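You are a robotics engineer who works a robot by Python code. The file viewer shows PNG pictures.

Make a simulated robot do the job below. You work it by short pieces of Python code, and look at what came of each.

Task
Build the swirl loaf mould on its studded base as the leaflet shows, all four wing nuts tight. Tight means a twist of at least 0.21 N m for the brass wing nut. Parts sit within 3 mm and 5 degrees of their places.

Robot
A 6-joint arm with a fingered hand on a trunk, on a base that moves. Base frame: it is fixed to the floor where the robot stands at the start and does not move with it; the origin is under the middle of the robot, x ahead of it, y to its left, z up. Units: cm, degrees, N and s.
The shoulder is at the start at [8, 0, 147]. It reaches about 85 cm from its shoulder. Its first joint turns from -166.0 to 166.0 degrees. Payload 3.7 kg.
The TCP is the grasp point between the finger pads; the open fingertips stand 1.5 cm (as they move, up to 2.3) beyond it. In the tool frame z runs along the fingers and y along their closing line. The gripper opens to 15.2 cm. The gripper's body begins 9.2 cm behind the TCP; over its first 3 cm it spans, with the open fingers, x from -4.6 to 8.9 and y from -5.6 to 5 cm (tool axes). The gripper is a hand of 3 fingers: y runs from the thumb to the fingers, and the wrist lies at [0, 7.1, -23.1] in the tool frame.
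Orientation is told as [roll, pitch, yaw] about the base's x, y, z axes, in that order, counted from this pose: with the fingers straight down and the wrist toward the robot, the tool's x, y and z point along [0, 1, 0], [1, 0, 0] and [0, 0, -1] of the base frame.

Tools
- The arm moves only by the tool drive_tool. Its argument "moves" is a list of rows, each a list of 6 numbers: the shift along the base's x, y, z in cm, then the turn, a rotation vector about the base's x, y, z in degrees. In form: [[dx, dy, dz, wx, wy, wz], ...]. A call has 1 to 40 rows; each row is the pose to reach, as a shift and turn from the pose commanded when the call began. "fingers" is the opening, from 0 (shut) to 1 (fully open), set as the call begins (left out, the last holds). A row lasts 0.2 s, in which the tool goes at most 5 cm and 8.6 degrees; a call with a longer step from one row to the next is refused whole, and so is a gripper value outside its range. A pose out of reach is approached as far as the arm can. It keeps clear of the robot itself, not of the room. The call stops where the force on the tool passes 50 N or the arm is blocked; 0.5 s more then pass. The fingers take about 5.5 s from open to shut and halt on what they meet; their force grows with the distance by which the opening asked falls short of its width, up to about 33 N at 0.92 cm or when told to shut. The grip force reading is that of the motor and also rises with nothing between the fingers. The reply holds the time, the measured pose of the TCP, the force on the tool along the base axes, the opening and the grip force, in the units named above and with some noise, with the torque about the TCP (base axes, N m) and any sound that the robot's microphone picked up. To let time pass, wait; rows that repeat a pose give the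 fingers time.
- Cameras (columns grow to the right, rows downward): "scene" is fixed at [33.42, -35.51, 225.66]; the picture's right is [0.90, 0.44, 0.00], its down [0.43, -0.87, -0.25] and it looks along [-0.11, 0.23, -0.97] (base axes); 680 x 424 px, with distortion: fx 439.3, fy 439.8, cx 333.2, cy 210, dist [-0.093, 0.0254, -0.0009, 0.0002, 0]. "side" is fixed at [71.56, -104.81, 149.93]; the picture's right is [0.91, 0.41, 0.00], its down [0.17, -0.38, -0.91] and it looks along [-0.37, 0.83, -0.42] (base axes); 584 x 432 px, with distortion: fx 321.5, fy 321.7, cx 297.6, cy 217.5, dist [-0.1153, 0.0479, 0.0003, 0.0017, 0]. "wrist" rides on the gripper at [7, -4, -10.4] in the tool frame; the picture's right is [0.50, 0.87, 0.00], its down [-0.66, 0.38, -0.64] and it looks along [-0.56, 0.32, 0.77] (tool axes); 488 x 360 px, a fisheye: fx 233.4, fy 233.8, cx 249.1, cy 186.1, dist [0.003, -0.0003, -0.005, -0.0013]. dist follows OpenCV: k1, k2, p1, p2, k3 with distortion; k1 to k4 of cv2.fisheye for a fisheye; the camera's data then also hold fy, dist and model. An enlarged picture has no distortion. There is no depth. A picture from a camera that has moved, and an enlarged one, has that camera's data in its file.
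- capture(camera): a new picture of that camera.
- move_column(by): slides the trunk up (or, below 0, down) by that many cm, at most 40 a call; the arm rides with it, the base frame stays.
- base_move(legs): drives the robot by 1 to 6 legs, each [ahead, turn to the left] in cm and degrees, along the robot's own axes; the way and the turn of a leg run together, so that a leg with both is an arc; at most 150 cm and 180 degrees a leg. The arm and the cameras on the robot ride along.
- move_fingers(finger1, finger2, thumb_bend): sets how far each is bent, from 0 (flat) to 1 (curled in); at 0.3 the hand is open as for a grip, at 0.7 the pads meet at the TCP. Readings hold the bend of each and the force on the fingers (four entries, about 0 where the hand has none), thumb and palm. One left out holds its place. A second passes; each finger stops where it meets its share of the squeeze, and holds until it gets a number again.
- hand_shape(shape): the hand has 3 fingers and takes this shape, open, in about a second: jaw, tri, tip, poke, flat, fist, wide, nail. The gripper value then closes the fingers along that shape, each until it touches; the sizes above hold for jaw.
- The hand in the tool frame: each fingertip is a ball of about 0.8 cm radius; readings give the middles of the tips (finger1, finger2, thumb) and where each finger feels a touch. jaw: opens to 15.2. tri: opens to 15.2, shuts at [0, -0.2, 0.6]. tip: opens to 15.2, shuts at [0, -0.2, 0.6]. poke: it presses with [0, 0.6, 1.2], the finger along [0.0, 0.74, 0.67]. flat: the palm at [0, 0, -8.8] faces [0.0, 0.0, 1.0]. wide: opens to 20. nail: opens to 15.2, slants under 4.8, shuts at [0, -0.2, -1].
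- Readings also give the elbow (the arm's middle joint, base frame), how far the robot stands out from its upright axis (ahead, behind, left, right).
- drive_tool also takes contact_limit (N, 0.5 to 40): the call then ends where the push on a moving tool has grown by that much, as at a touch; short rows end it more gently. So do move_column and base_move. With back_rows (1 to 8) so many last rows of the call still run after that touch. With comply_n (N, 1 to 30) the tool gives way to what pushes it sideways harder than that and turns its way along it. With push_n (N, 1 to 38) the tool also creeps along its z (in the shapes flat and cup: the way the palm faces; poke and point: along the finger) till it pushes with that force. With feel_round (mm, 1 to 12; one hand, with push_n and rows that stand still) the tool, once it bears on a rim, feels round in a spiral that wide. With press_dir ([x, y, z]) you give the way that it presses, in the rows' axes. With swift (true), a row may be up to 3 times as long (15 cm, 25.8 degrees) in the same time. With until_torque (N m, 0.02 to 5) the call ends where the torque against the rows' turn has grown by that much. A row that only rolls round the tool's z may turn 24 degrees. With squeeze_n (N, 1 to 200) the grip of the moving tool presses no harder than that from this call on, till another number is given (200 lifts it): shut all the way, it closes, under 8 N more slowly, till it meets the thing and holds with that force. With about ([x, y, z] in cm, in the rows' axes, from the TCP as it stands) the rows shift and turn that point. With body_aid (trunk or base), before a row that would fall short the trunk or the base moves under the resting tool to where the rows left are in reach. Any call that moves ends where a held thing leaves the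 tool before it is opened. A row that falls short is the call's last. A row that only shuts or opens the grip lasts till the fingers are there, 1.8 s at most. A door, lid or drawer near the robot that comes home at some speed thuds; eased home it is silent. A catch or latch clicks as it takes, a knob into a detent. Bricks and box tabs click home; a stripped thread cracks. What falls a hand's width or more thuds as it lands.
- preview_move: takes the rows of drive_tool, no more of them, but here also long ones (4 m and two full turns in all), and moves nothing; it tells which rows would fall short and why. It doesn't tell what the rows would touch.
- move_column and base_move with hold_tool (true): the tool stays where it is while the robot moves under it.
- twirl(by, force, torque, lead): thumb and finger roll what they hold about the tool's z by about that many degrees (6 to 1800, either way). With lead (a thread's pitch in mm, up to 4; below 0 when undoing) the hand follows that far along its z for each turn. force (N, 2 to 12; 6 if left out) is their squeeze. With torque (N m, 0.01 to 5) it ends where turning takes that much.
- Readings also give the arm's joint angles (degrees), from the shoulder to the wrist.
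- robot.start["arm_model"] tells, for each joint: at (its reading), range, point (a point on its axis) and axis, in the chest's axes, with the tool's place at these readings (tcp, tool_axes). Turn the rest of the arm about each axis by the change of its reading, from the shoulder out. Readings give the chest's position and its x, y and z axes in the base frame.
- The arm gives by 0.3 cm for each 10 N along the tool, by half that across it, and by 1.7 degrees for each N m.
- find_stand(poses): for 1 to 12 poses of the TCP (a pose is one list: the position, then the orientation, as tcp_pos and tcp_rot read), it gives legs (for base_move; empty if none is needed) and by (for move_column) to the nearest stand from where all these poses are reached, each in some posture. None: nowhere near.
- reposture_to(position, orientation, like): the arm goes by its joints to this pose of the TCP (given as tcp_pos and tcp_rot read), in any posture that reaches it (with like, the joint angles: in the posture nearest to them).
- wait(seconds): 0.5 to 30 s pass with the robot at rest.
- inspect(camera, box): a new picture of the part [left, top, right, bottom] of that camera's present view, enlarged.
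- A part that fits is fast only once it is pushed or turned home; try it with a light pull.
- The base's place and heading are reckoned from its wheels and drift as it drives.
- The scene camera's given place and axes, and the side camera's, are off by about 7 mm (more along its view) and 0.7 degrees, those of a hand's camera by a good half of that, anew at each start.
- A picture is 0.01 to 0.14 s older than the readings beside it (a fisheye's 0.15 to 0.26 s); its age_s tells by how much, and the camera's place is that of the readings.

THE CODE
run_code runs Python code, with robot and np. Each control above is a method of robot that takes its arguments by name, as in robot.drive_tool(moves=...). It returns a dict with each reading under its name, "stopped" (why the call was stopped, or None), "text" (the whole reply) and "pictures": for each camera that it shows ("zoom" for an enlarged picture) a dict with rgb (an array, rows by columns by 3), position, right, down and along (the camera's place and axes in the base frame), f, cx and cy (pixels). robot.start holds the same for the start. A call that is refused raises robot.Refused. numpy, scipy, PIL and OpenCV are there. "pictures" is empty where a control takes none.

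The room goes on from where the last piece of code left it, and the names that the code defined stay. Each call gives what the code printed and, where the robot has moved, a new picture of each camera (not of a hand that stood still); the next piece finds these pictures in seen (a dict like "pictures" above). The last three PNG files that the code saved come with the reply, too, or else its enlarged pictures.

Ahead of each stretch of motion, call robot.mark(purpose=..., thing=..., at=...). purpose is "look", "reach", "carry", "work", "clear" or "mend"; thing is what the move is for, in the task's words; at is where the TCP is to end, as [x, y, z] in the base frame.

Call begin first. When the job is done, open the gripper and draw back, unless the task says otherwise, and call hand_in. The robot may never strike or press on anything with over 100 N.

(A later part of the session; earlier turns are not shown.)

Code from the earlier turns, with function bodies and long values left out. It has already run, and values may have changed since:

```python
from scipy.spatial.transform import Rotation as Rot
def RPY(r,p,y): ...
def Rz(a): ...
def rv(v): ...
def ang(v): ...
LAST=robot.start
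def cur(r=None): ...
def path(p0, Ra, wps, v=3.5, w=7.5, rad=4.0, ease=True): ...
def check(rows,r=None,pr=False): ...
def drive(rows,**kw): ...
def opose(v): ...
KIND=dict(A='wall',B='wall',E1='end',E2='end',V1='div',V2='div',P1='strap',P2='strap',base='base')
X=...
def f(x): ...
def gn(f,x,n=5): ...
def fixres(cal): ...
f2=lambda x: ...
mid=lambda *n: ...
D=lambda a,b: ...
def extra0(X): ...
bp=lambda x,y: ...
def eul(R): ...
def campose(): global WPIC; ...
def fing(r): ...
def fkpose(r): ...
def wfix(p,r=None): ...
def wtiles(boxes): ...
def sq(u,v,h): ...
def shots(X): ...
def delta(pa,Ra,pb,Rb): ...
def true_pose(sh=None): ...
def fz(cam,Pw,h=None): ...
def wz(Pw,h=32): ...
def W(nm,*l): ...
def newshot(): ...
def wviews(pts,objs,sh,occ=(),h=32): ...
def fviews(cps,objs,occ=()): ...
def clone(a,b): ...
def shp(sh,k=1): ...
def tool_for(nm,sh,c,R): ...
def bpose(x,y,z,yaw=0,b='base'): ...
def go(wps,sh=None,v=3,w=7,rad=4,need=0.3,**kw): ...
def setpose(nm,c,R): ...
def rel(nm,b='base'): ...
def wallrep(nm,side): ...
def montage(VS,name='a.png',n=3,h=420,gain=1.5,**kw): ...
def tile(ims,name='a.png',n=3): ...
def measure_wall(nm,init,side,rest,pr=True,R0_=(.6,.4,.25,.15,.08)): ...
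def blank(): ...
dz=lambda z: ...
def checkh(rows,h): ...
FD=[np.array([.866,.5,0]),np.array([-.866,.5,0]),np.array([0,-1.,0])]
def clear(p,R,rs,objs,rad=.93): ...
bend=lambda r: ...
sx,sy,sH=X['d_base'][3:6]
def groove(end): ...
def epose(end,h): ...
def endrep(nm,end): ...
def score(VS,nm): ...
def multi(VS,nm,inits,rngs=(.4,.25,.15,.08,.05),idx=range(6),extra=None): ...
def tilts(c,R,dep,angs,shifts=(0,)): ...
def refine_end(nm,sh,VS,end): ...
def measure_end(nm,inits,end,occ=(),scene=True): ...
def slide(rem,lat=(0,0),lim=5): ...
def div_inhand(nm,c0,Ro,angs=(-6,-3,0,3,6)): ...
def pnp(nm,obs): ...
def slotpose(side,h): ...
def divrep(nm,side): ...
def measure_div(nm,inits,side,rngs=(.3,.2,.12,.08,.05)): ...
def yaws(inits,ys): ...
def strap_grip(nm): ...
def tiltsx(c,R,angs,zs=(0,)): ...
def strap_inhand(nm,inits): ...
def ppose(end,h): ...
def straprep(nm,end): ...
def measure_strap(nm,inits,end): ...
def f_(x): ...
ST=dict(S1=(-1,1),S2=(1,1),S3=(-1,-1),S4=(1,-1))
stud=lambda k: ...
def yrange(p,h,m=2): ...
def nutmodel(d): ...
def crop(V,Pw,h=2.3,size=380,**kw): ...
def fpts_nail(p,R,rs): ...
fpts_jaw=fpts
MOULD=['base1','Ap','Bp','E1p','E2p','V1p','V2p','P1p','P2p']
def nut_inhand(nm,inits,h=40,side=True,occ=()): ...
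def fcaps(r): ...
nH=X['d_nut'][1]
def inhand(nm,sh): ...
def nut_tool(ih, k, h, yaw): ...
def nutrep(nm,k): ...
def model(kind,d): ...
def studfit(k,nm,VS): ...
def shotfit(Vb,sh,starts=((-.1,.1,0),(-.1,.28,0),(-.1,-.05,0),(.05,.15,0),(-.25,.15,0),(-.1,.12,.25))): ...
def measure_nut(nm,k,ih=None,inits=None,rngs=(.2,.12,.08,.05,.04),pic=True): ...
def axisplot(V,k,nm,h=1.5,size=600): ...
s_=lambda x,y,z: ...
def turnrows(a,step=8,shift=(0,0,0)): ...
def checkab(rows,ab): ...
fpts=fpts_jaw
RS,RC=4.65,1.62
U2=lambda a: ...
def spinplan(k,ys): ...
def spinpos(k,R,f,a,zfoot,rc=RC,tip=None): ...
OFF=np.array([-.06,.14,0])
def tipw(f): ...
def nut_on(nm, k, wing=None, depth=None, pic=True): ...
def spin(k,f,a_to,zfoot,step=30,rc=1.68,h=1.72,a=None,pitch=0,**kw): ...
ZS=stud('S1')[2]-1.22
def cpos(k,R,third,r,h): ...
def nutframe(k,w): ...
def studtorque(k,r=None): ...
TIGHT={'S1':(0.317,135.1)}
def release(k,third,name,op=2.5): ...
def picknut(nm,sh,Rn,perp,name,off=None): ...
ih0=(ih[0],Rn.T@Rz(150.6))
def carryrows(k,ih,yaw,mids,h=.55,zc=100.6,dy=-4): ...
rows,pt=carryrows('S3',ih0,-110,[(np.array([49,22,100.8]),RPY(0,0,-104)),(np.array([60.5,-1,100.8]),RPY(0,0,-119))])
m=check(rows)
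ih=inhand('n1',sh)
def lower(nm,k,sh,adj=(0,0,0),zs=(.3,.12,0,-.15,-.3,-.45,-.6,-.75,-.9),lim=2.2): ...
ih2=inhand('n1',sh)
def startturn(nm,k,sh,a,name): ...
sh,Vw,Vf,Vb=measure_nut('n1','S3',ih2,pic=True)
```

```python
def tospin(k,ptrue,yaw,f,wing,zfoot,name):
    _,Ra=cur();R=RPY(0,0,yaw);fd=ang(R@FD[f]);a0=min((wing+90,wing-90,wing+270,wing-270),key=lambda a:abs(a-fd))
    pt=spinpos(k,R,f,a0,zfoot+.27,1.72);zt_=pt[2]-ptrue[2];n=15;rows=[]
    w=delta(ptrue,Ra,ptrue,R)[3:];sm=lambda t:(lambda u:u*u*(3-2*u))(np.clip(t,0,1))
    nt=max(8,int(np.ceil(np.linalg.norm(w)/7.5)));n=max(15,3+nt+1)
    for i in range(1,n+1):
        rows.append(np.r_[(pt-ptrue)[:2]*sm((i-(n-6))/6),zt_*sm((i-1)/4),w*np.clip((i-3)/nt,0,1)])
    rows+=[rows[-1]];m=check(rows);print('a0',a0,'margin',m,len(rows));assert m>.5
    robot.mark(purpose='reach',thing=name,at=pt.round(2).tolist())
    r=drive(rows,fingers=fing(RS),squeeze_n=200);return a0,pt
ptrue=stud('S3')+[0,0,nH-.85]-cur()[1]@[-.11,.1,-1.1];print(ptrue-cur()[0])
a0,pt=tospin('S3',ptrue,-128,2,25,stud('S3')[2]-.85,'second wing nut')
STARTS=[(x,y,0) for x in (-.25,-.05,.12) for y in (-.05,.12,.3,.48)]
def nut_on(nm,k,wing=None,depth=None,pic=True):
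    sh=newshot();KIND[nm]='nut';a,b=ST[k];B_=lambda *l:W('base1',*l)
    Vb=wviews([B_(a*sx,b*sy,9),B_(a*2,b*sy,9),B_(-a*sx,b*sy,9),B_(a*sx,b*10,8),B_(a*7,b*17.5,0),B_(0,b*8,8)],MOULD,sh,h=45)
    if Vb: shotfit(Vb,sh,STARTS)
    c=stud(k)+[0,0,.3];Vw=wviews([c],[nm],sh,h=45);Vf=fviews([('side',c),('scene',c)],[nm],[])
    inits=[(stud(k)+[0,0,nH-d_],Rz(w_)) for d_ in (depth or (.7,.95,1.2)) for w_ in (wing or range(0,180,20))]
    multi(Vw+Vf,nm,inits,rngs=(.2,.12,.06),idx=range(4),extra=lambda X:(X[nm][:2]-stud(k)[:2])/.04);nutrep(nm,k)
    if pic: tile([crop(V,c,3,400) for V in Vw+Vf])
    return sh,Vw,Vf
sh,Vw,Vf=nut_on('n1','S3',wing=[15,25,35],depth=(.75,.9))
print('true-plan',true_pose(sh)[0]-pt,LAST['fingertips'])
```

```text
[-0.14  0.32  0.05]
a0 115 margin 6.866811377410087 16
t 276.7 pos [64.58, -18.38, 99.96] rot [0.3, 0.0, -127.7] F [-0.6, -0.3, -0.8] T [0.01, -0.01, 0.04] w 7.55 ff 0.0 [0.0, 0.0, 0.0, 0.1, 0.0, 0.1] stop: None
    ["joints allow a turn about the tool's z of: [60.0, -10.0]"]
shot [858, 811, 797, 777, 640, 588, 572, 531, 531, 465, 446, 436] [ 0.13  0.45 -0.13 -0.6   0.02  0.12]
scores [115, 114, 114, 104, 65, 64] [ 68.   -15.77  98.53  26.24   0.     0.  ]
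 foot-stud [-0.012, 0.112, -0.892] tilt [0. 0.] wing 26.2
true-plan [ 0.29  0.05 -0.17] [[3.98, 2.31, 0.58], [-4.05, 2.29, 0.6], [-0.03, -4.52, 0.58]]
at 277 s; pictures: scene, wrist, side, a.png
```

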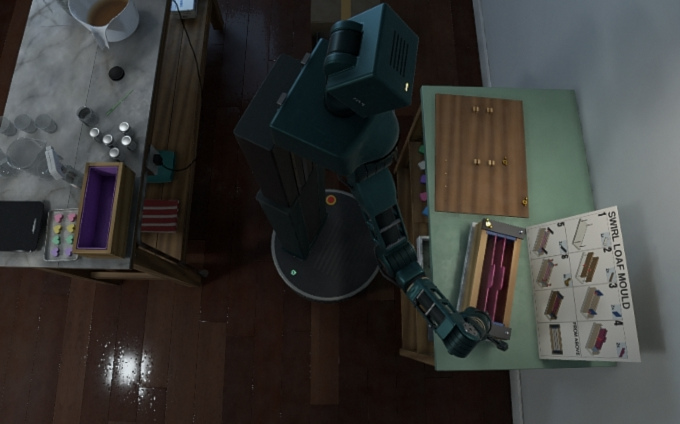

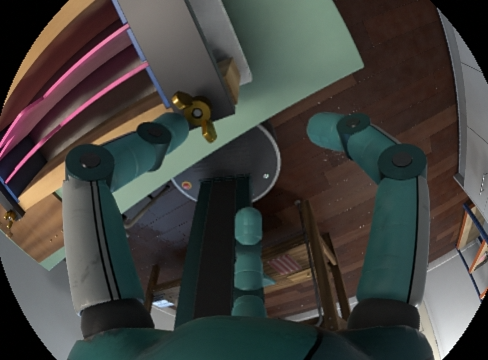

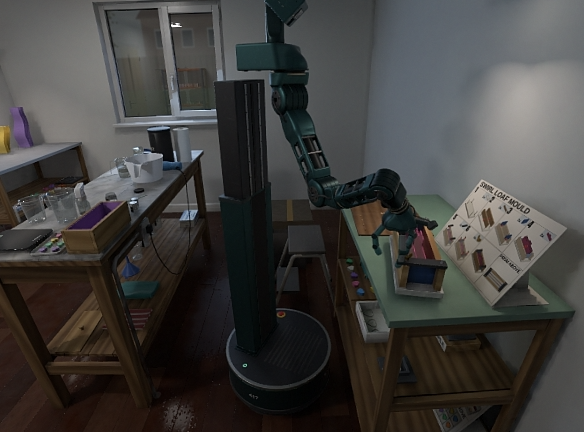

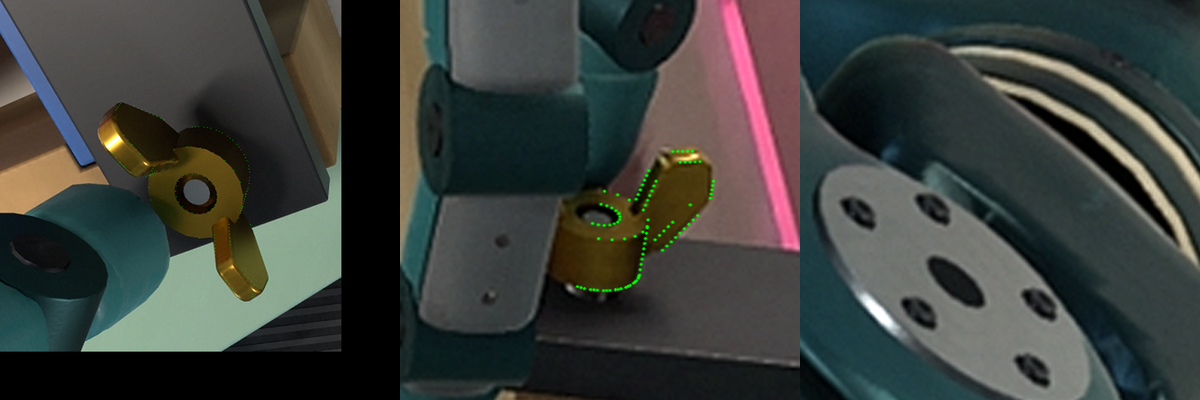

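```python
def spin2(c,p,f,a,a_to,zfoot,step=36,rc=1.7,h=1.72,pitch=.1,**kw):
    R=cur()[1];n=int(np.ceil(abs(a_to)/step));tip=FD[f]*(RS-.03)+[0,0,.6];rows=[]
    for i in range(n):
        b=a_to*(i+1)/n;q=np.r_[c[:2],0]+U2(a+b)*rc;q[2]=max(zfoot+pitch*b/360,ZS-.03)+h;rows.append(np.r_[q-RSP@tip-p,0,0,0])
    m=check(rows);assert m>0,m
    p0=cur()[0];r=drive(rows,**kw)
    pn=p+rows[-1][:3] if r['stopped'] is None else p+cur()[0]-p0
    e=pn+RSP@np.array(r['fingertips'][f])-np.r_[c[:2],ZS];print(' tip angle',round(ang(e)),'radius',round(np.hypot(*e[:2]),2),'z over strap',round(e[2],2),'off',(pn-cur()[0]).round(2));return r,pn
p,RSP=true_pose(sh);p=p+[-.07,.02,.03];c3=X['n1'][:3].copy();zf=W('n1',0,0,-nH)[2]
robot.mark(purpose='work',thing='second wing nut',at=(p-[0,0,.35]).round(2).tolist())
r,p=spin2(c3,p,2,a0,-900,zf)
sh,Vw,Vf=nut_on('n1','S3',depth=(1.0,1.15));print(true_pose(sh)[0]-p)
```

```text
t 282.2 pos [65.99, -21.23, 99.76] rot [0.3, 0.0, -127.7] F [2.3, 2.6, -0.1] T [0.04, -0.04, -0.06] w 7.84 ff 0.1 [0.0, 0.1, 0.0, 0.0, 2.6, 0.1] stop: None
    ['touch: [-, -, [-0.49, -4.48, 0.56]]', "joints allow a turn about the tool's z of: [70.0, -10.0]"]
 tip angle -56 radius 1.61 z over strap 1.82 off [-0.1   0.27 -0.02]
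shot [1046, 937, 853, 830, 770, 769, 693, 615, 578, 498, 491, 449] [-0.12  0.31 -0.06 -0.38  0.16  0.09]
scores [6, 6, 3, 3, 2, 2, 2, 2, 2, 2, 2, 2, 1, 1, 0, 0, 0, 0] [ 68.01 -15.88  98.24  19.21   0.     0.  ]
 foot-stud [-0.0, -0.0, -1.181] tilt [0. 0.] wing 19.2
[-0.02  0.04 -0.04]
at 283 s; pictures: scene, wrist, side, a.png
```

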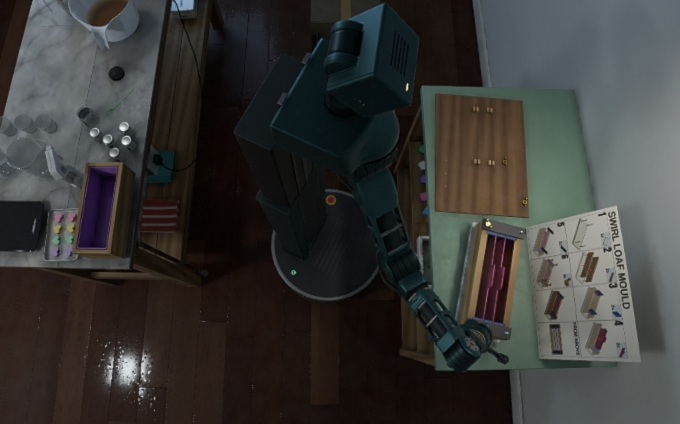

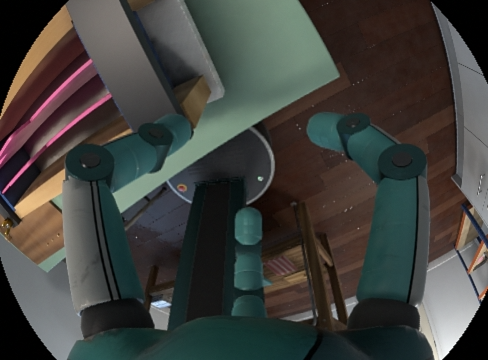

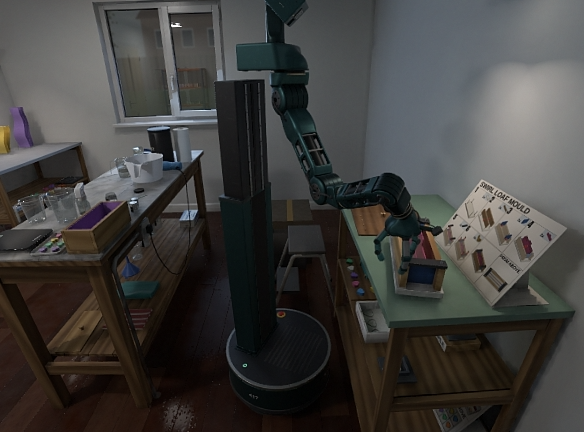

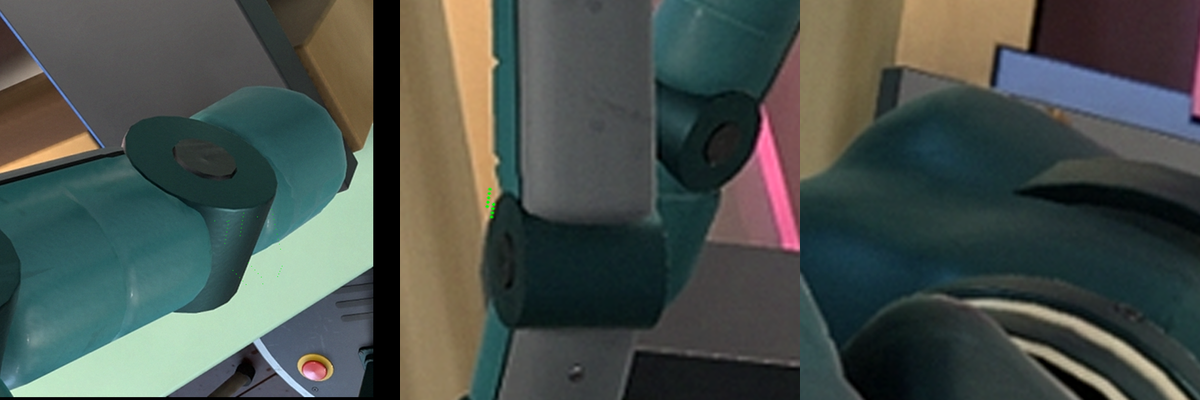

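```python
r,p=spin2(c3,p,2,a0-900,-900,zf-.24,step=30,contact_limit=8)
print(r['text'].splitlines()[-1])
sh,Vw,Vf=nut_on('n1','S3',depth=(1.22,));print(true_pose(sh)[0]-p)
```

```text
t 290.8 pos [65.98, -18.45, 99.39] rot [-0.6, -0.2, -126.9] F [1.1, 0.2, 0.7] T [0.02, -0.02, 0.07] w 7.77 ff 0.0 [0.1, 0.0, 0.0, 0.0, 1.0, 0.0] stop: stopped in row 22: the force on the tool changed by as much as was asked; the commanded pose now lies on the row's line, as far along as the tool got
    ['touch: [-, -, [0.71, -4.62, 0.72]]', "joints allow a turn about the tool's z of: [60.0, -10.0]", "stopped in row 22: the force on the tool changed by as much as was asked; the commanded pose now lies on the row's line, as far along as the tool got"]
 tip angle 58 radius 1.74 z over strap 1.36 off [-0.1   0.27 -0.02]
stopped in row 22: the force on the tool changed by as much as was asked; the commanded pose now lies on the row's line, as far along as the tool got
shot [553, 506, 487, 471, 381, 357, 339, 309, 271, 269, 269, 186] [-0.17  0.24 -0.27 -0.01 -0.07  0.19]
scores [61, 47, 46, 42, 40, 38, 36, 35, 25] [ 68.02 -15.91  97.99  26.9    0.     0.  ]
 foot-stud [0.012, -0.026, -1.427] tilt [0. 0.] wing 26.9
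[-0.07 -0.03 -0.25]
at 291 s; pictures: scene, wrist, side, a.png
```

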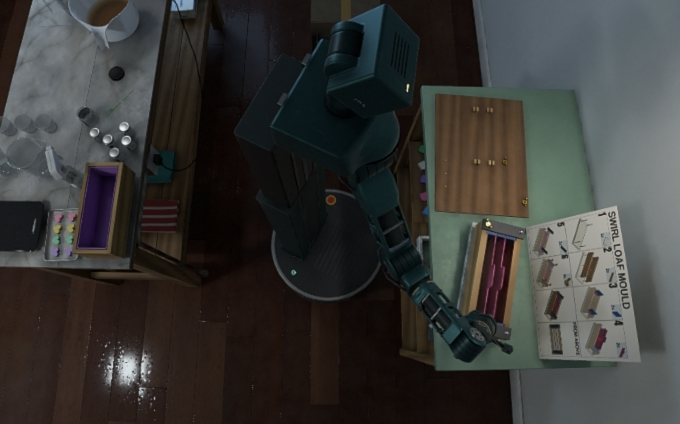

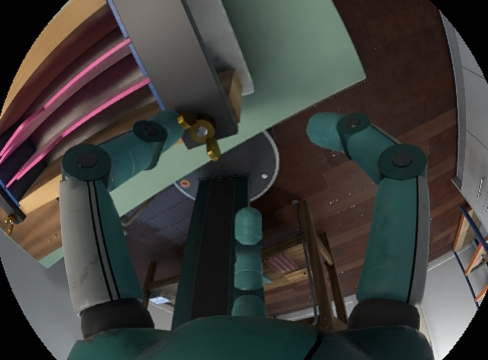

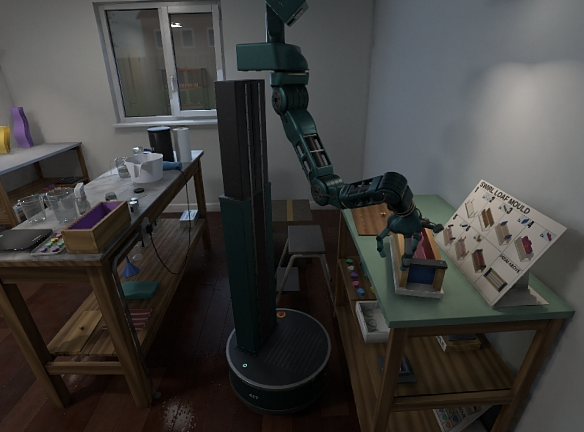

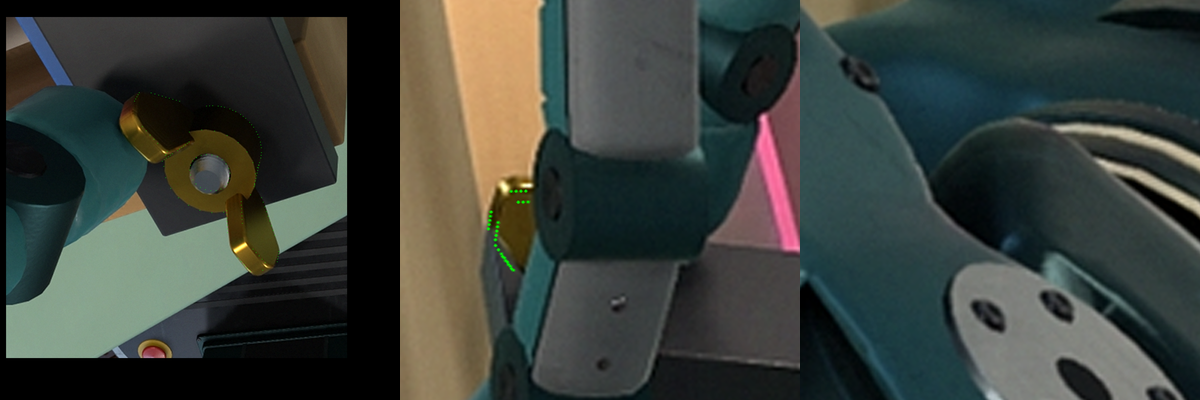

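```python
sm=lambda t:(lambda u:u*u*(3-2*u))(np.clip(t,0,1))
def tocouple(c,p,Ra,yaw,third,name,lead=np.zeros(3)):
    R=RPY(0,0,yaw);pt=np.r_[c[:2],0]+R@FD[third]*1.18;pt[2]=ZS+1.33-1.0;d=delta(p,Ra,pt,R);rows=[]
    up=max(.3,99.5-p[2]);n=max(8,int(np.ceil(np.linalg.norm(d[3:])/7)))
    for i in range(1,n+5):
        t=min(1,i/n);s=sm((i-n+1)/5)
        rows.append(np.r_[d[:2]*t+lead[:2]*np.sin(np.pi*t**.6),up*min(1,i/2)*(1-s)+d[2]*s,d[3:]*t])
    m=check(rows);print('margin',m);assert m>.3
    robot.mark(purpose='reach',thing=name,at=pt.round(2).tolist())
    return drive(rows,fingers=fing(2.5),contact_limit=6),pt
def tighten(c,p,third,a,name,tq=.33):
    Ra=cur()[1];ab=-Ra@FD[third]*.9;sft=c-(p+ab);sft[2]=0;n=int(abs(a)/2.5)
    rows=[np.r_[sft*min(1,(i+1)/2),0,0,a*max(0,i-1)/n] for i in range(n+2)];m=checkab(rows,ab);print(sft,m);assert m>.3
    robot.mark(purpose='work',thing=name,at=(p+sft).round(2).tolist())
    r=drive(rows,fingers=fing(1.9),about=ab.round(3).tolist(),until_torque=tq);print('torque about the stud',couple_t(third));return r
def couple_t(third):
    return round(float(LAST['wrist_torque'][2]+np.cross(cur()[1]@FD[third]*.009,LAST['force'])[2]),3)
p=p+[-.05,0,0]
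r,p=tocouple(c3,p,RSP,-143,1,'second wing nut',lead=U2(100)*.4)
sh,Vw,Vf=nut_on('n1','S3',wing=[20,27,34],depth=(1.24,));pv,Rv=true_pose(sh);print(pv-p,X['n1'][:3]-c3)
print([(Rz(-X['n1'][3])@(pv+Rv@t-W('n1',0,0,-nH))).round(2).tolist() for t in np.array(LAST['fingertips'])])
```

```text
margin 9.34328001021396
t 293.8 pos [67.18, -15.71, 97.81] rot [-1.0, 0.2, -142.7] F [0.0, -0.3, 0.3] T [0.0, 0.02, -0.01] w 3.19 ff 0.0 [0.0, 0.0, 0.0, 0.0, 0.0, 0.1] stop: None
    ["joints allow a turn about the tool's z of: [40.0, -40.0]"]
shot [364, 357, 283, 278, 272, 262, 245, 225, 208, 200, 182, 167] [-0.19  0.2  -0.04  0.03 -0.01  0.38]
scores [58, 57, 57] [ 68.01 -15.89  98.25  27.65   0.     0.  ]
 foot-stud [0.003, -0.008, -1.172] tilt [0. 0.] wing 27.7
[ 0.08 -0.21  0.14] [ 0.02 -0.12 -0.28]
[[-1.58, -1.51, 1.45], [-2.3, 2.63, 1.45], [1.7, 1.24, 1.44]]
at 294 s; pictures: scene, wrist, side, a.png
```

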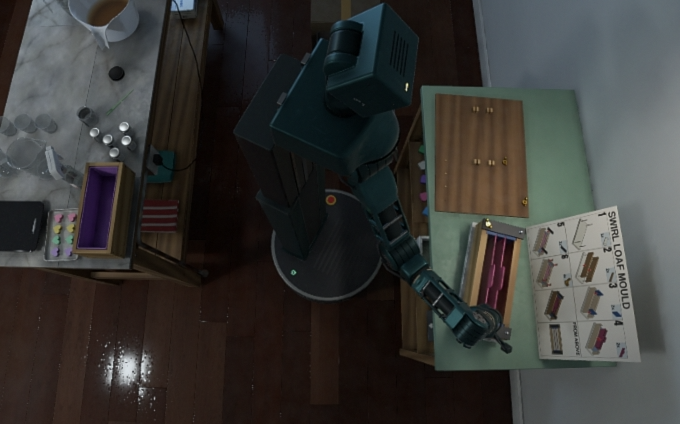

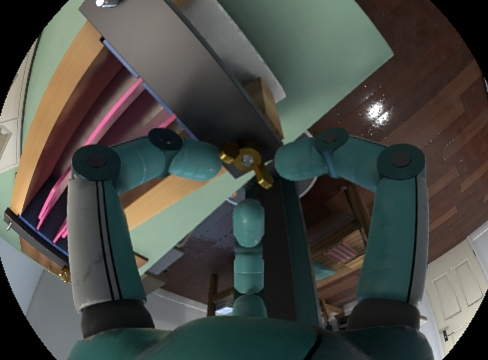

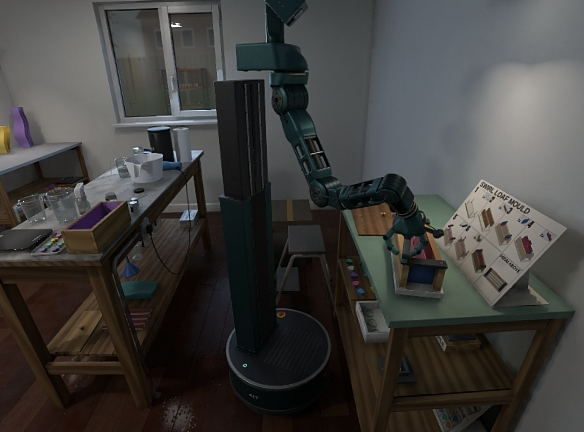

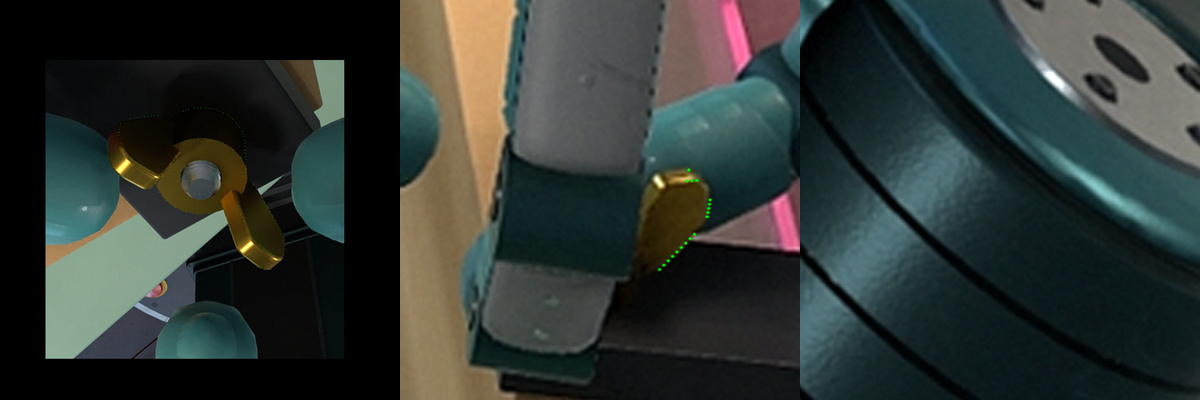

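```python
r=tighten(X['n1'][:3].copy(),pv,1,-44,'second wing nut',tq=.34)
sh,Vw,Vf=nut_on('n1','S3',wing=[-12,-4,4],depth=(1.24,))
```

```text
[ 0.19 -0.03  0.  ] 4.117115429886667
t 299.2 pos [67.76, -15.2, 97.82] rot [-1.1, 0.2, 173.9] F [0.9, 1.8, 0.5] T [-0.01, 0.03, 0.28] w 2.06 ff 0.1 [6.1, 0.0, 0.1, 0.1, 8.7, 0.0] stop: None
    ['touch: [[1.09, 0.95, -0.86], -, [0.61, -2.01, -1.1]]', "joints allow a turn about the tool's z of: [0.0, -80.0]"]
torque about the stud 0.266
shot [437, 404, 288, 273, 232, 228, 215, 215, 209, 184, 180, 177] [-0.21  0.3  -0.06 -0.24 -0.1   0.23]
scores [49, 47, 46] [ 67.96 -15.85  98.19  -5.12   0.     0.  ]
 foot-stud [-0.046, 0.027, -1.225] tilt [0. 0.] wing 174.9
at 299 s; pictures: scene, wrist, side, a.png
```

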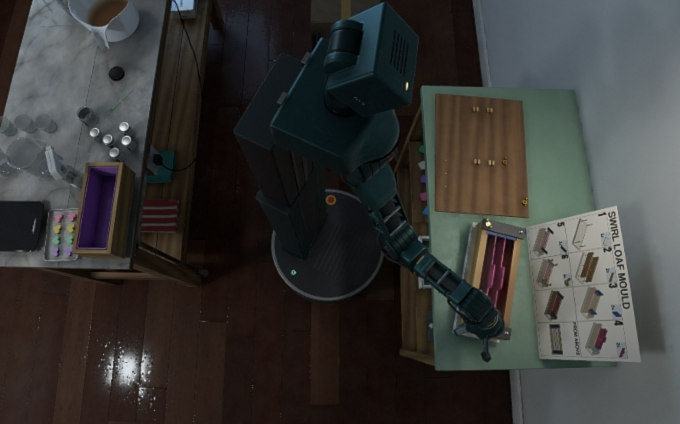

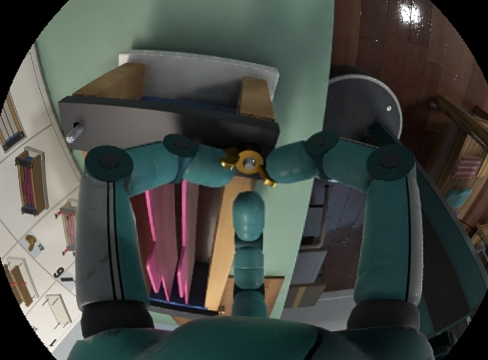

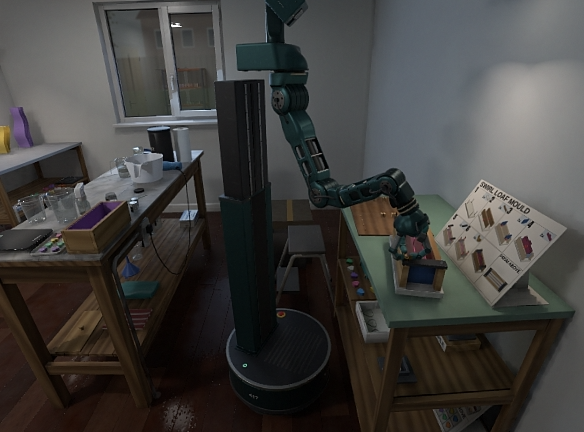

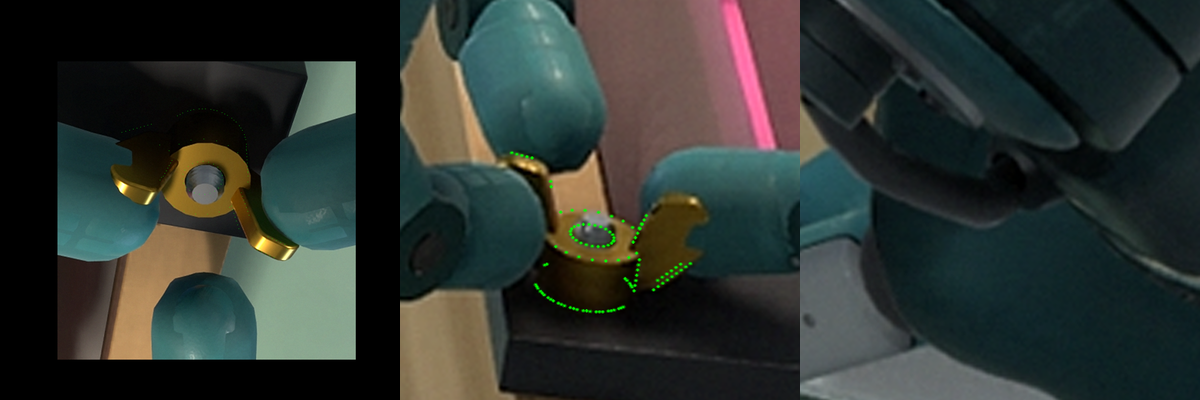

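```python
print(LAST['joint angles'])
Ra=cur()[1];ab=-Ra@FD[1]*.9+[0,0,1.0];ln=np.cross([0,0,1.],Ra@FD[1])
best=[]
for t in (-5,-3,0,3,5):
    w=Rot.from_matrix(Rz(-6)@rv(ln*t)).as_rotvec(degrees=True);rows=[np.r_[0,0,0,w*s] for s in (.5,1)];m=checkab(rows,ab);print(t,m);best.append((m,t,rows))
ok=[b for b in best if b[0]>.8]
if ok:
    m,t,rows=min(ok,key=lambda b:abs(b[1]));r=drive(rows,about=ab.round(3).tolist(),until_torque=.16);print(couple_t(1))
```

```text
[21.3, 23.4, 0.0, 96.0, 10.7, -80.5, 167.4]
-5 -1.7863790068655874
-3 -1.608819499447577
0 -1.3669323892031855
3 -1.1707960364650205
5 -1.0749007400220307
at 299 s; pictures: none, as the robot has not moved
```

```python
sft=-Ra@FD[1]*.07;sft[2]=0
rows=[np.r_[sft*s,0,0,-4*s] for s in (.5,1,1)];print(checkab(rows,ab))
r=drive(rows,about=ab.round(3).tolist(),fingers=fing(1.73),until_torque=.18);print(couple_t(1),r['joint angles'],r['fingertips'])
sh,Vw,Vf=nut_on('n1','S3',wing=[-16,-10,-4],depth=(1.24,))
```

```text
0.7865281163817031
t 300.2 pos [67.93, -15.22, 97.75] rot [-0.9, 0.0, 169.7] F [-0.5, 2.7, -0.2] T [-0.05, 0.05, 0.27] w 1.77 ff 2.8 [7.7, 0.0, 0.0, 0.0, 10.3, 0.0] stop: None
    ['touch: [[0.95, 0.97, -0.89], -, [0.61, -1.89, -1.17]]', "joints allow a turn about the tool's z of: [0.0, -90.0]"]
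0.266 [20.5, 23.4, 0.0, 95.9, 7.4, -79.9, 171.5] [[1.57, 0.93, -0.96], [-1.04, 0.61, -1.38], [0.03, -1.66, -1.09]]
shot [468, 465, 343, 301, 284, 282, 277, 274, 272, 221, 169, 165] [-0.28  0.31 -0.03 -0.43  0.04 -0.23]
scores [55, 53, 44] [ 67.97 -15.82  98.18 -10.34   0.     0.  ]
 foot-stud [-0.037, 0.062, -1.235] tilt [0. 0.] wing 169.7
at 300 s; pictures: scene, wrist, side, a.png
```

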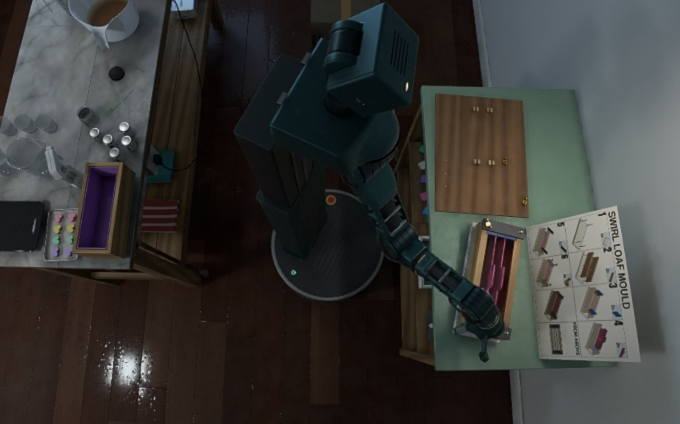

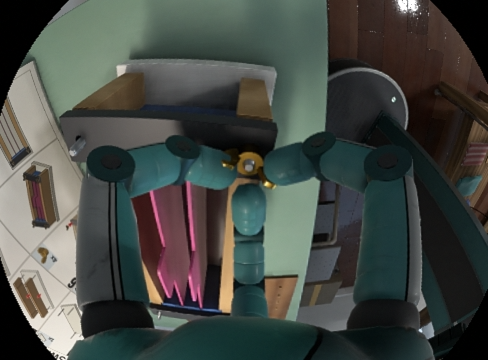

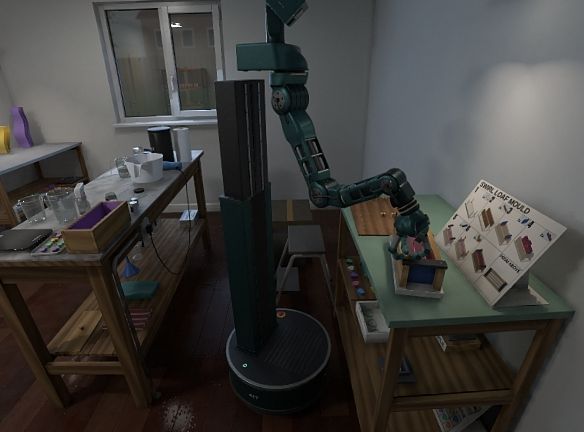

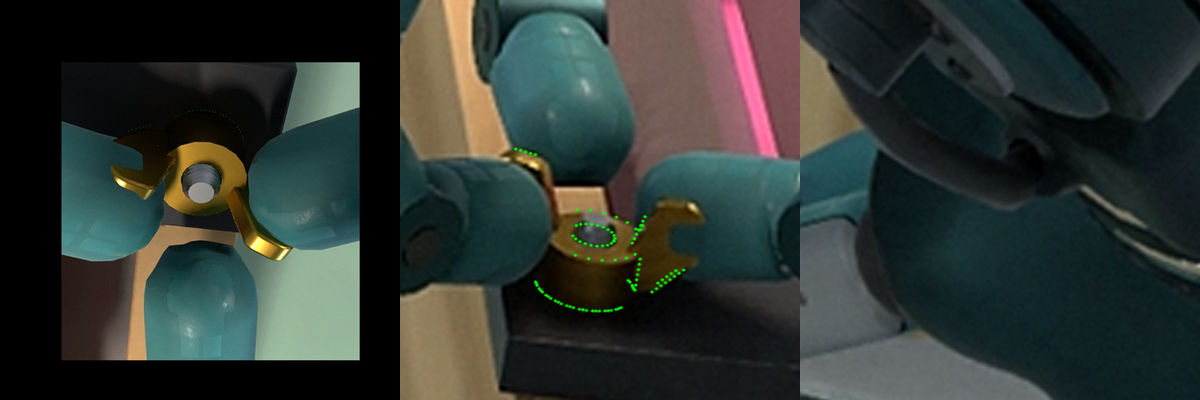

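```python
TIGHT['S3']=(0.28,169.7)
print(X['K2'],model(KIND['K2'],X['d_'+KIND['K2']])[1])
def nutclear(p,R,r,nm):
    c=X[nm][:3];out=[]
    for u in FD:
        q=np.abs((Rz(-X[nm][3])@(p+R@u*r-c))[:2]);out.append(min(np.linalg.norm(np.maximum(q-[1.61,.15],0))-.8,np.linalg.norm(q)-.716-.8))
    return np.array(out)
for yaw in (-97.5,-102,-105,-108,-112):
    R=RPY(0,0,yaw);res=[]
    for r_ in (2.0,2.2,2.4,2.6):
        for dx in np.arange(-.4,.61,.1):
            for dy in np.arange(-.4,.61,.1):
                if np.hypot(dx,dy)>.42: continue
                q=np.r_[X['n3'][:2]+[dx,dy],86.62];a=min(clear(q,R,[r_]*3,['K2'])['K2']);b=nutclear(q,R,r_,'n3').min();res.append((min(a,b),r_,dx,dy,a,b))
    print(yaw,np.round(max(res),2))
print(fpts is fpts_nail,yrange(np.r_[X['n3'][:2],86.6],141),yrange(np.r_[X['n3'][:2],89.6],141))
```

```text
[57.16 38.29 88.46 22.1   0.    0.  ] [([np.float64(-0.9777236571953128), np.float64(-0.7785481402348212), np.float64(-1.737210568362428)], [np.float64(-0.22576392143308252), np.float64(0.7785481402348212), 0]), ([np.float64(0.22576392143308252), np.float64(-0.7785481402348212), np.float64(-1.737210568362428)], [np.float64(0.9777236571953128), np.float64(0.7785481402348212), 0])]
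-97.5 [-0.28  2.    0.1   0.4  -0.28  0.27]
-102 [ 0.02  2.2  -0.1   0.4   0.02  0.06]
-105 [ 0.2   2.6  -0.    0.4   0.2   0.28]
-108 [0.29 2.6  0.1  0.3  0.29 0.3 ]
-112 [0.42 2.6  0.3  0.2  0.44 0.42]
False (-126, -92) (-126, -76)
at 300 s; pictures: none, as the robot has not moved
```

```python
fpts=fpts_nail
for yaw in (-105,-108,-110,-112,-115,-118):
    R=RPY(0,0,yaw);res=[]
    for r_ in (2.2,2.4,2.6):
        for dx in np.arange(-.4,.61,.1):
            for dy in np.arange(-.4,.61,.1):
                if np.hypot(dx,dy)>.42: continue
                q=np.r_[X['n3'][:2]+[dx,dy],86.62];a=min(clear(q,R,[r_]*3,['K2'])['K2']);b=nutclear(q,R,r_,'n3').min();res.append((min(a,b),r_,dx,dy,a,b))
    print(yaw,np.round(max(res),2))
fpts=fpts_jaw
for q in ([67,-8,101],[66,0,101],[65,15,101],[63,25,99],[62,35,94]): print(q,yrange(q,141))
```

```text
-105 [ 0.2   2.6  -0.    0.4   0.2   0.28]
-108 [0.29 2.6  0.1  0.3  0.29 0.3 ]
-110 [0.35 2.6  0.2  0.3  0.41 0.35]
-112 [0.42 2.6  0.3  0.2  0.44 0.42]
-115 [0.48 2.6  0.4  0.1  0.55 0.48]
-118 [ 0.55  2.6   0.4  -0.1   0.57  0.55]
[67, -8, 101] (-178, -110)
[66, 0, 101] (-168, -104)
[65, 15, 101] (-148, -82)
[63, 25, 99] (-138, -58)
[62, 35, 94] (-130, -32)
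at 300 s; pictures: none, as the robot has not moved
```

```python
fpts=lambda p,R,rs:(fpts_nail if max(rs)<3.3 else fpts_jaw)(p,R,rs)
r=release('S3',1,'second wing nut',op=2.7);assert r['stopped'] is None
Rn=RPY(0,0,-109);off3=np.array([.15,.3,0]);pn=np.r_[X['n3'][:2],89.7]+off3-OFF
p,Ra=cur()
rows=path(p,Ra,[(np.array([66.5,-8,101.3]),RPY(0,0,-155)),(np.array([64.5,15,101.3]),RPY(0,0,-128)),(np.array([62.2,35,95.5]),RPY(0,0,-112)),(pn,Rn)],v=4,w=7,rad=5);rows=np.vstack([rows,rows[-1:]]);m=check(rows);print(len(rows),m);assert m>1
robot.mark(purpose='reach',thing='third wing nut',at=np.r_[pn[:2],86.65].round(2).tolist())
r=drive(rows)
sh=newshot();c=X['n3'][:3].copy();Vw=wviews([c,X['K2'][:3]],['n3','K2','K1'],sh,h=45);shotfit(Vw,sh,STARTS);tile([crop(V,q,3,500) for V,q in zip(Vw,[c,X['K2'][:3]])])
print(LAST['fingertips'])
for r_,y,o in ((2.6,-109,1),(2.2,-108,.8),(1.9,-106,.5),(1.6,-104,.2),(1.45,-103,0),(2.0,-103,0)):
    q=np.r_[X['n3'][:2],86.62]+off3*o;print(r_,y,clear(q,RPY(0,0,y),[r_]*3,['K2']),nutclear(q,RPY(0,0,y),r_,'n3'))
```

```text
7.637936629140171
t 301.4 pos [67.32, -15.21, 100.65] rot [-0.9, 0.3, -168.6] F [0.3, 0.1, 0.2] T [0.03, -0.01, -0.02] w 3.69 ff 0.0 [0.1, 0.1, 0.1, 0.0, 0.1, 0.1] stop: None
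    ["joints allow a turn about the tool's z of: [20.0, -60.0]"]
18 18.888038767832754
t 305.3 pos [61.49, 41.15, 89.92] rot [-0.3, 0.0, -108.8] F [0.1, 0.2, 0.5] T [-0.01, 0.01, 0.01] w 3.7 ff 0.0 [0.0, 0.1, 0.1, 0.0, 0.0, 0.0] stop: None
    ["joints allow a turn about the tool's z of: [20.0, -30.0]"]
shot [189, 186, 185, 180, 80, 79, 76, 76, 75, 41, 26, 19] [ 0.    0.15 -0.13  0.05  0.02  0.05]
[[2.32, 1.26, -1.0], [-2.31, 1.33, -0.99], [0.01, -2.74, -0.94]]
2.6 -109 {'K2': [4.2, 0.35, 5.52]} [0.32 0.89 1.11]
2.2 -108 {'K2': [4.04, 0.23, 5.09]} [0.04 0.53 0.7 ]
1.9 -106 {'K2': [3.92, 0.02, 4.7]} [-0.13  0.28  0.36]
1.6 -104 {'K2': [3.79, -0.14, 4.32]} [-0.26  0.04  0.05]
1.45 -103 {'K2': [3.7, -0.2, 4.13]} [-0.35 -0.07 -0.11]
2.0 -103 {'K2': [3.93, -0.33, 4.57]} [-0.09  0.48  0.21]
at 305 s; pictures: scene, wrist, side, a.png
```

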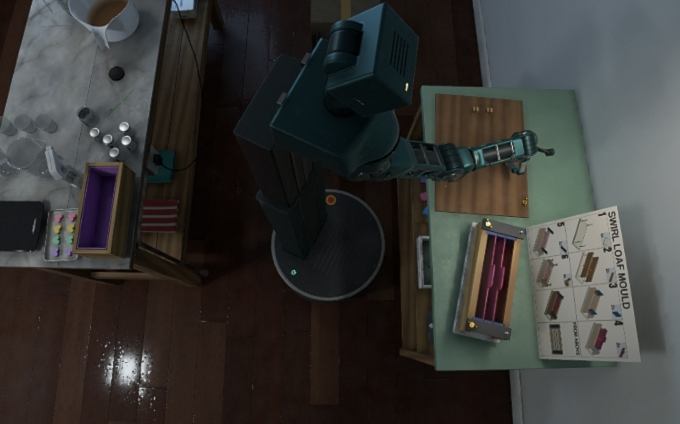

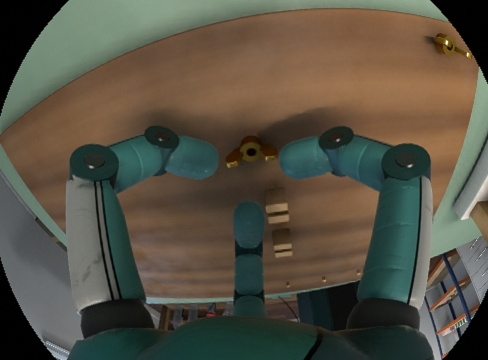

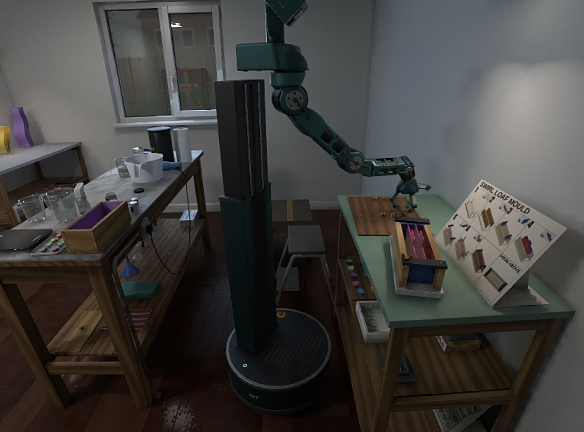

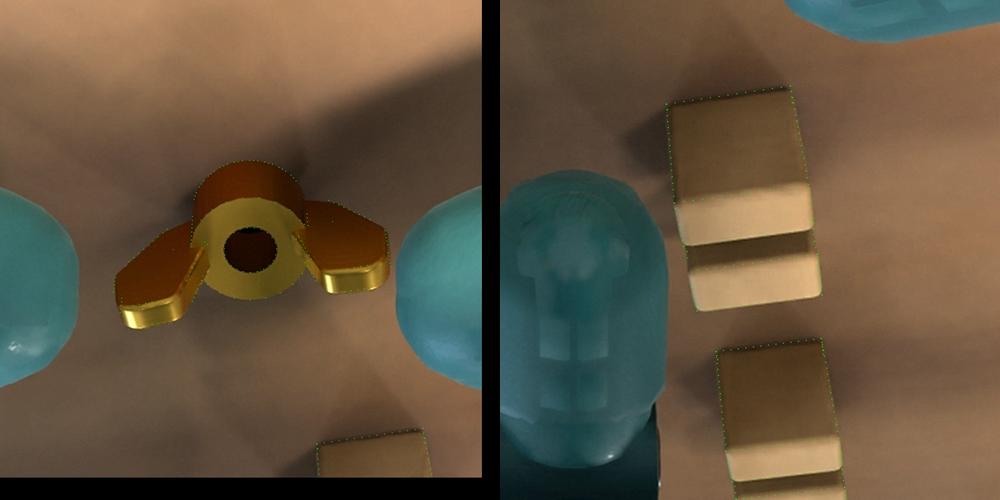

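```python
p,Ra=true_pose(sh);pt=np.r_[X['n3'][:2],86.62]+off3;d=delta(p,Ra,pt,Rn);d[2]=86.68-cur()[0][2]
rows=[np.r_[d[:2],d[2]*t,d[3:]] for t in (.3,.6,.85,1)];print(d,check(rows))
r=drive(rows,contact_limit=3)
assert cur()[0][2]<86.9
r=drive([s_(*(-off3*t)) for t in (.3,.6)]+[s_(*(-off3*.6))]*5,fingers=0,squeeze_n=5)
n3_0=X['n3'].copy()
sh,Vw=nut_inhand('n3',[(cur()[0]+Rn@[-.12,.05,-1.0],Rz(w_)) for w_ in (100,106)],side=False);ih=inhand('n3',sh);print(ih[0],np.degrees(ih[1][:2,2]),r['fingertips']);tile([crop(Vw[0],X['n3'][:3],2.3,600)])
```

```text
[ 0.06  0.12 -3.24 -0.15 -0.3  -0.25] 28.771024591778655
t 307.0 pos [61.75, 41.53, 86.67] rot [0.0, -0.3, -109.4] F [0.8, -0.6, 1.0] T [0.01, -0.01, 0.01] w 3.72 ff 0.0 [0.0, 0.0, 0.0, 0.1, 0.8, 0.0] stop: None
    ['touch: [-, -, [-0.06, -2.66, -0.19]]', "joints allow a turn about the tool's z of: [20.0, -10.0]"]
t 309.9 pos [61.61, 41.38, 86.61] rot [0.0, -0.3, -109.4] F [0.2, 0.4, 0.3] T [0.01, 0.03, -0.01] w 1.01 ff 5.2 [3.7, 4.9, 0.0, 0.0, 2.5, 0.0] stop: None
    ['mean force: [-0.02, 0.08, 0.19]', 'touch: [[0.71, 0.69, -0.95], [-0.65, 0.64, -0.9], [-0.25, -0.47, -0.93]]', "joints allow a turn about the tool's z of: [20.0, -10.0]"]
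scores [19, 15] [ 60.86  40.95  86.92 100.     0.19  -5.64]
[-0.56  0.65 -0.31] [-5.25  2.35] [[1.26, 0.66, -1.02], [-1.36, 0.72, -0.99], [0.05, -1.18, -1.17]]
at 310 s; pictures: scene, wrist, side, a.png
```

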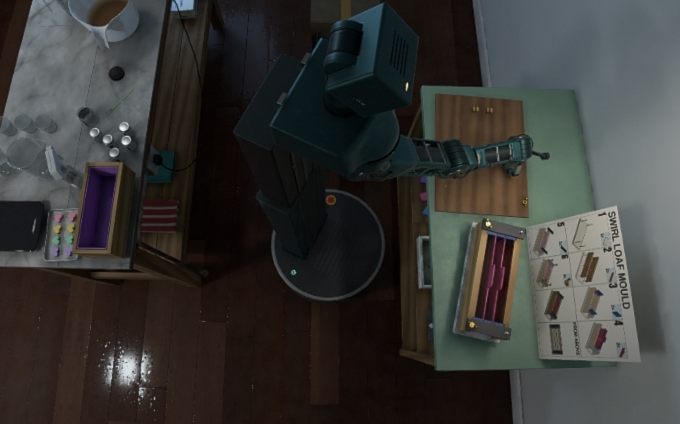

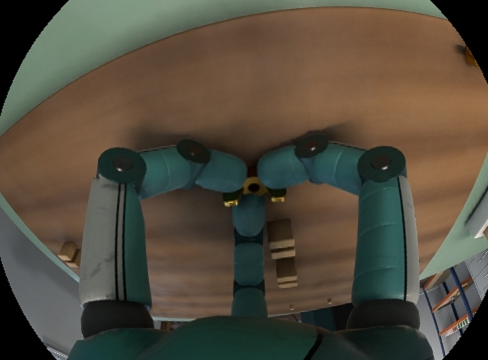

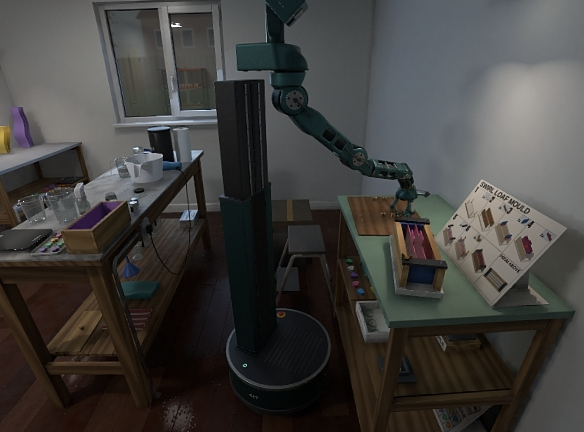

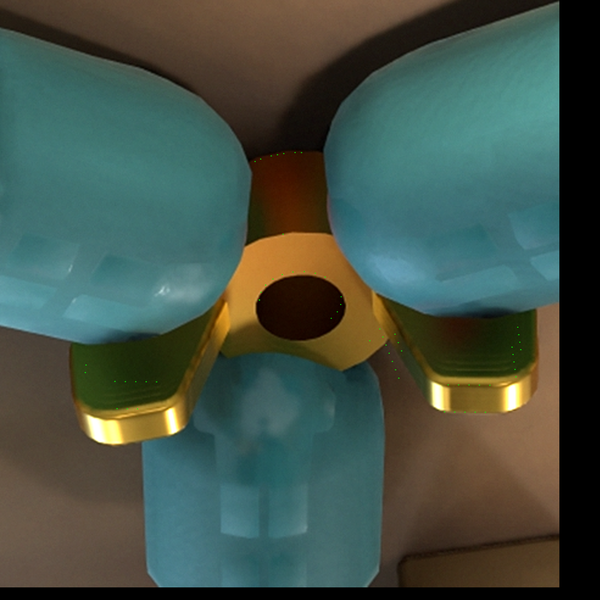

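```python
p,Rt=true_pose(sh)
inits=[(p+Rt@[x,y,-1.05],Rz(w_)@np.eye(3) if t==0 else rv(np.cross([0,0,1.],Rt@FD[1])*t)@Rz(w_)) for x,y in ((0,.2),(-.1,.3),(.05,.35),(-.1,.15)) for w_ in (103,108) for t in (0,6,12)]
multi(Vw,'n3',inits,rngs=(.2,.12,.08,.05,.04));ih=inhand('n3',sh);print(ih[0],np.degrees(ih[1][:2,2]));tile([crop(Vw[0],X['n3'][:3],2.3,800)])
```

```text
scores [41, 41, 41, 41, 40, 40, 40, 40, 40, 40, 39, 39, 39, 38, 38, 38, 38, 38, 38, 38, 35, 34, 34, 30] [ 61.44  41.09  87.7  106.95   0.82  -2.73]
[-0.07  0.33 -1.09] [-2.3   1.98]
at 310 s; pictures: a.png
```

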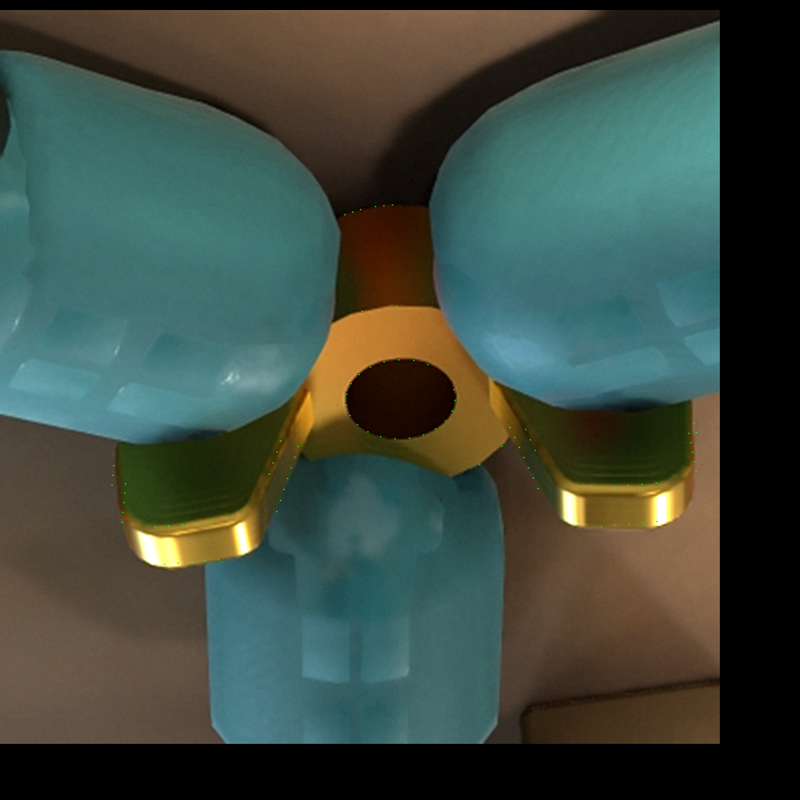

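```python
ih0=ih
rows,pt=carryrows('S2',ih0,-85,[(np.array([65,31,100.5]),RPY(0,0,-98))],dy=0);m=check(rows);print(len(rows),m);assert m>1
robot.mark(purpose='carry',thing='third wing nut',at=np.r_[pt[:2],97.6].round(2).tolist())
r=drive(rows)
shotfit.__defaults__=(STARTS,)
def ihinits(ih):
    p,Rt=cur();return [(p+o+Rt@ih[0],Rt@ih[1]) for o in ([-.1,.1,0],[-.1,.3,0],[-.25,.2,0],[.05,.2,0],[-.1,-.05,0],[-.25,0,0])]
sh,Vw,Vf,Vb=measure_nut('n3','S2',inits=ihinits(ih0),pic=False);VV=studfit('S2','n3',Vw+Vf[:1]);ih=inhand('n3',sh);print(ih[0],np.degrees(ih[1][:2,2]))
tile([crop(Vw[0],X['n3'][:3],2.3,500),axisplot(Vw[0],'S2','n3',size=500),axisplot(Vf[0],'S2','n3',h=2.5,size=500)])
```

```text
16 13.026170222690155
t 313.4 pos [71.53, 16.28, 98.7] rot [-2.3, -1.8, -84.7] F [-0.2, 0.1, -0.5] T [0.03, -0.01, 0.01] w 1.01 ff 4.8 [4.0, 5.2, 0.0, 0.0, 2.1, 0.0] stop: None
    ['mean force: [0.31, 0.15, -0.29]', 'touch: [[0.72, 0.67, -1.01], [-0.61, 0.71, -0.93], [-0.29, -0.6, -0.98]]', "joints allow a turn about the tool's z of: [70.0, -50.0]"]
shot [407, 391, 332, 320, 309, 308, 301, 270, 237, 231, 227, 198] [-0.15  0.08 -0.04 -0.18 -0.23 -0.2 ]
scores [82, 82, 79, 77, 63, 54] [ 71.35  16.03  99.66 130.12  -1.39  -0.26]
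 foot-stud [-0.192, -0.157, 0.237] tilt [-0.18  1.41] wing 130.1
 stud seen - model [-0.071, 0.034] [26, 26] foot - stud seen [-0.121, -0.191, 0.237]
[-0.1   0.37 -1.  ] [-2.2   0.61]
at 313 s; pictures: scene, wrist, side, a.png
```

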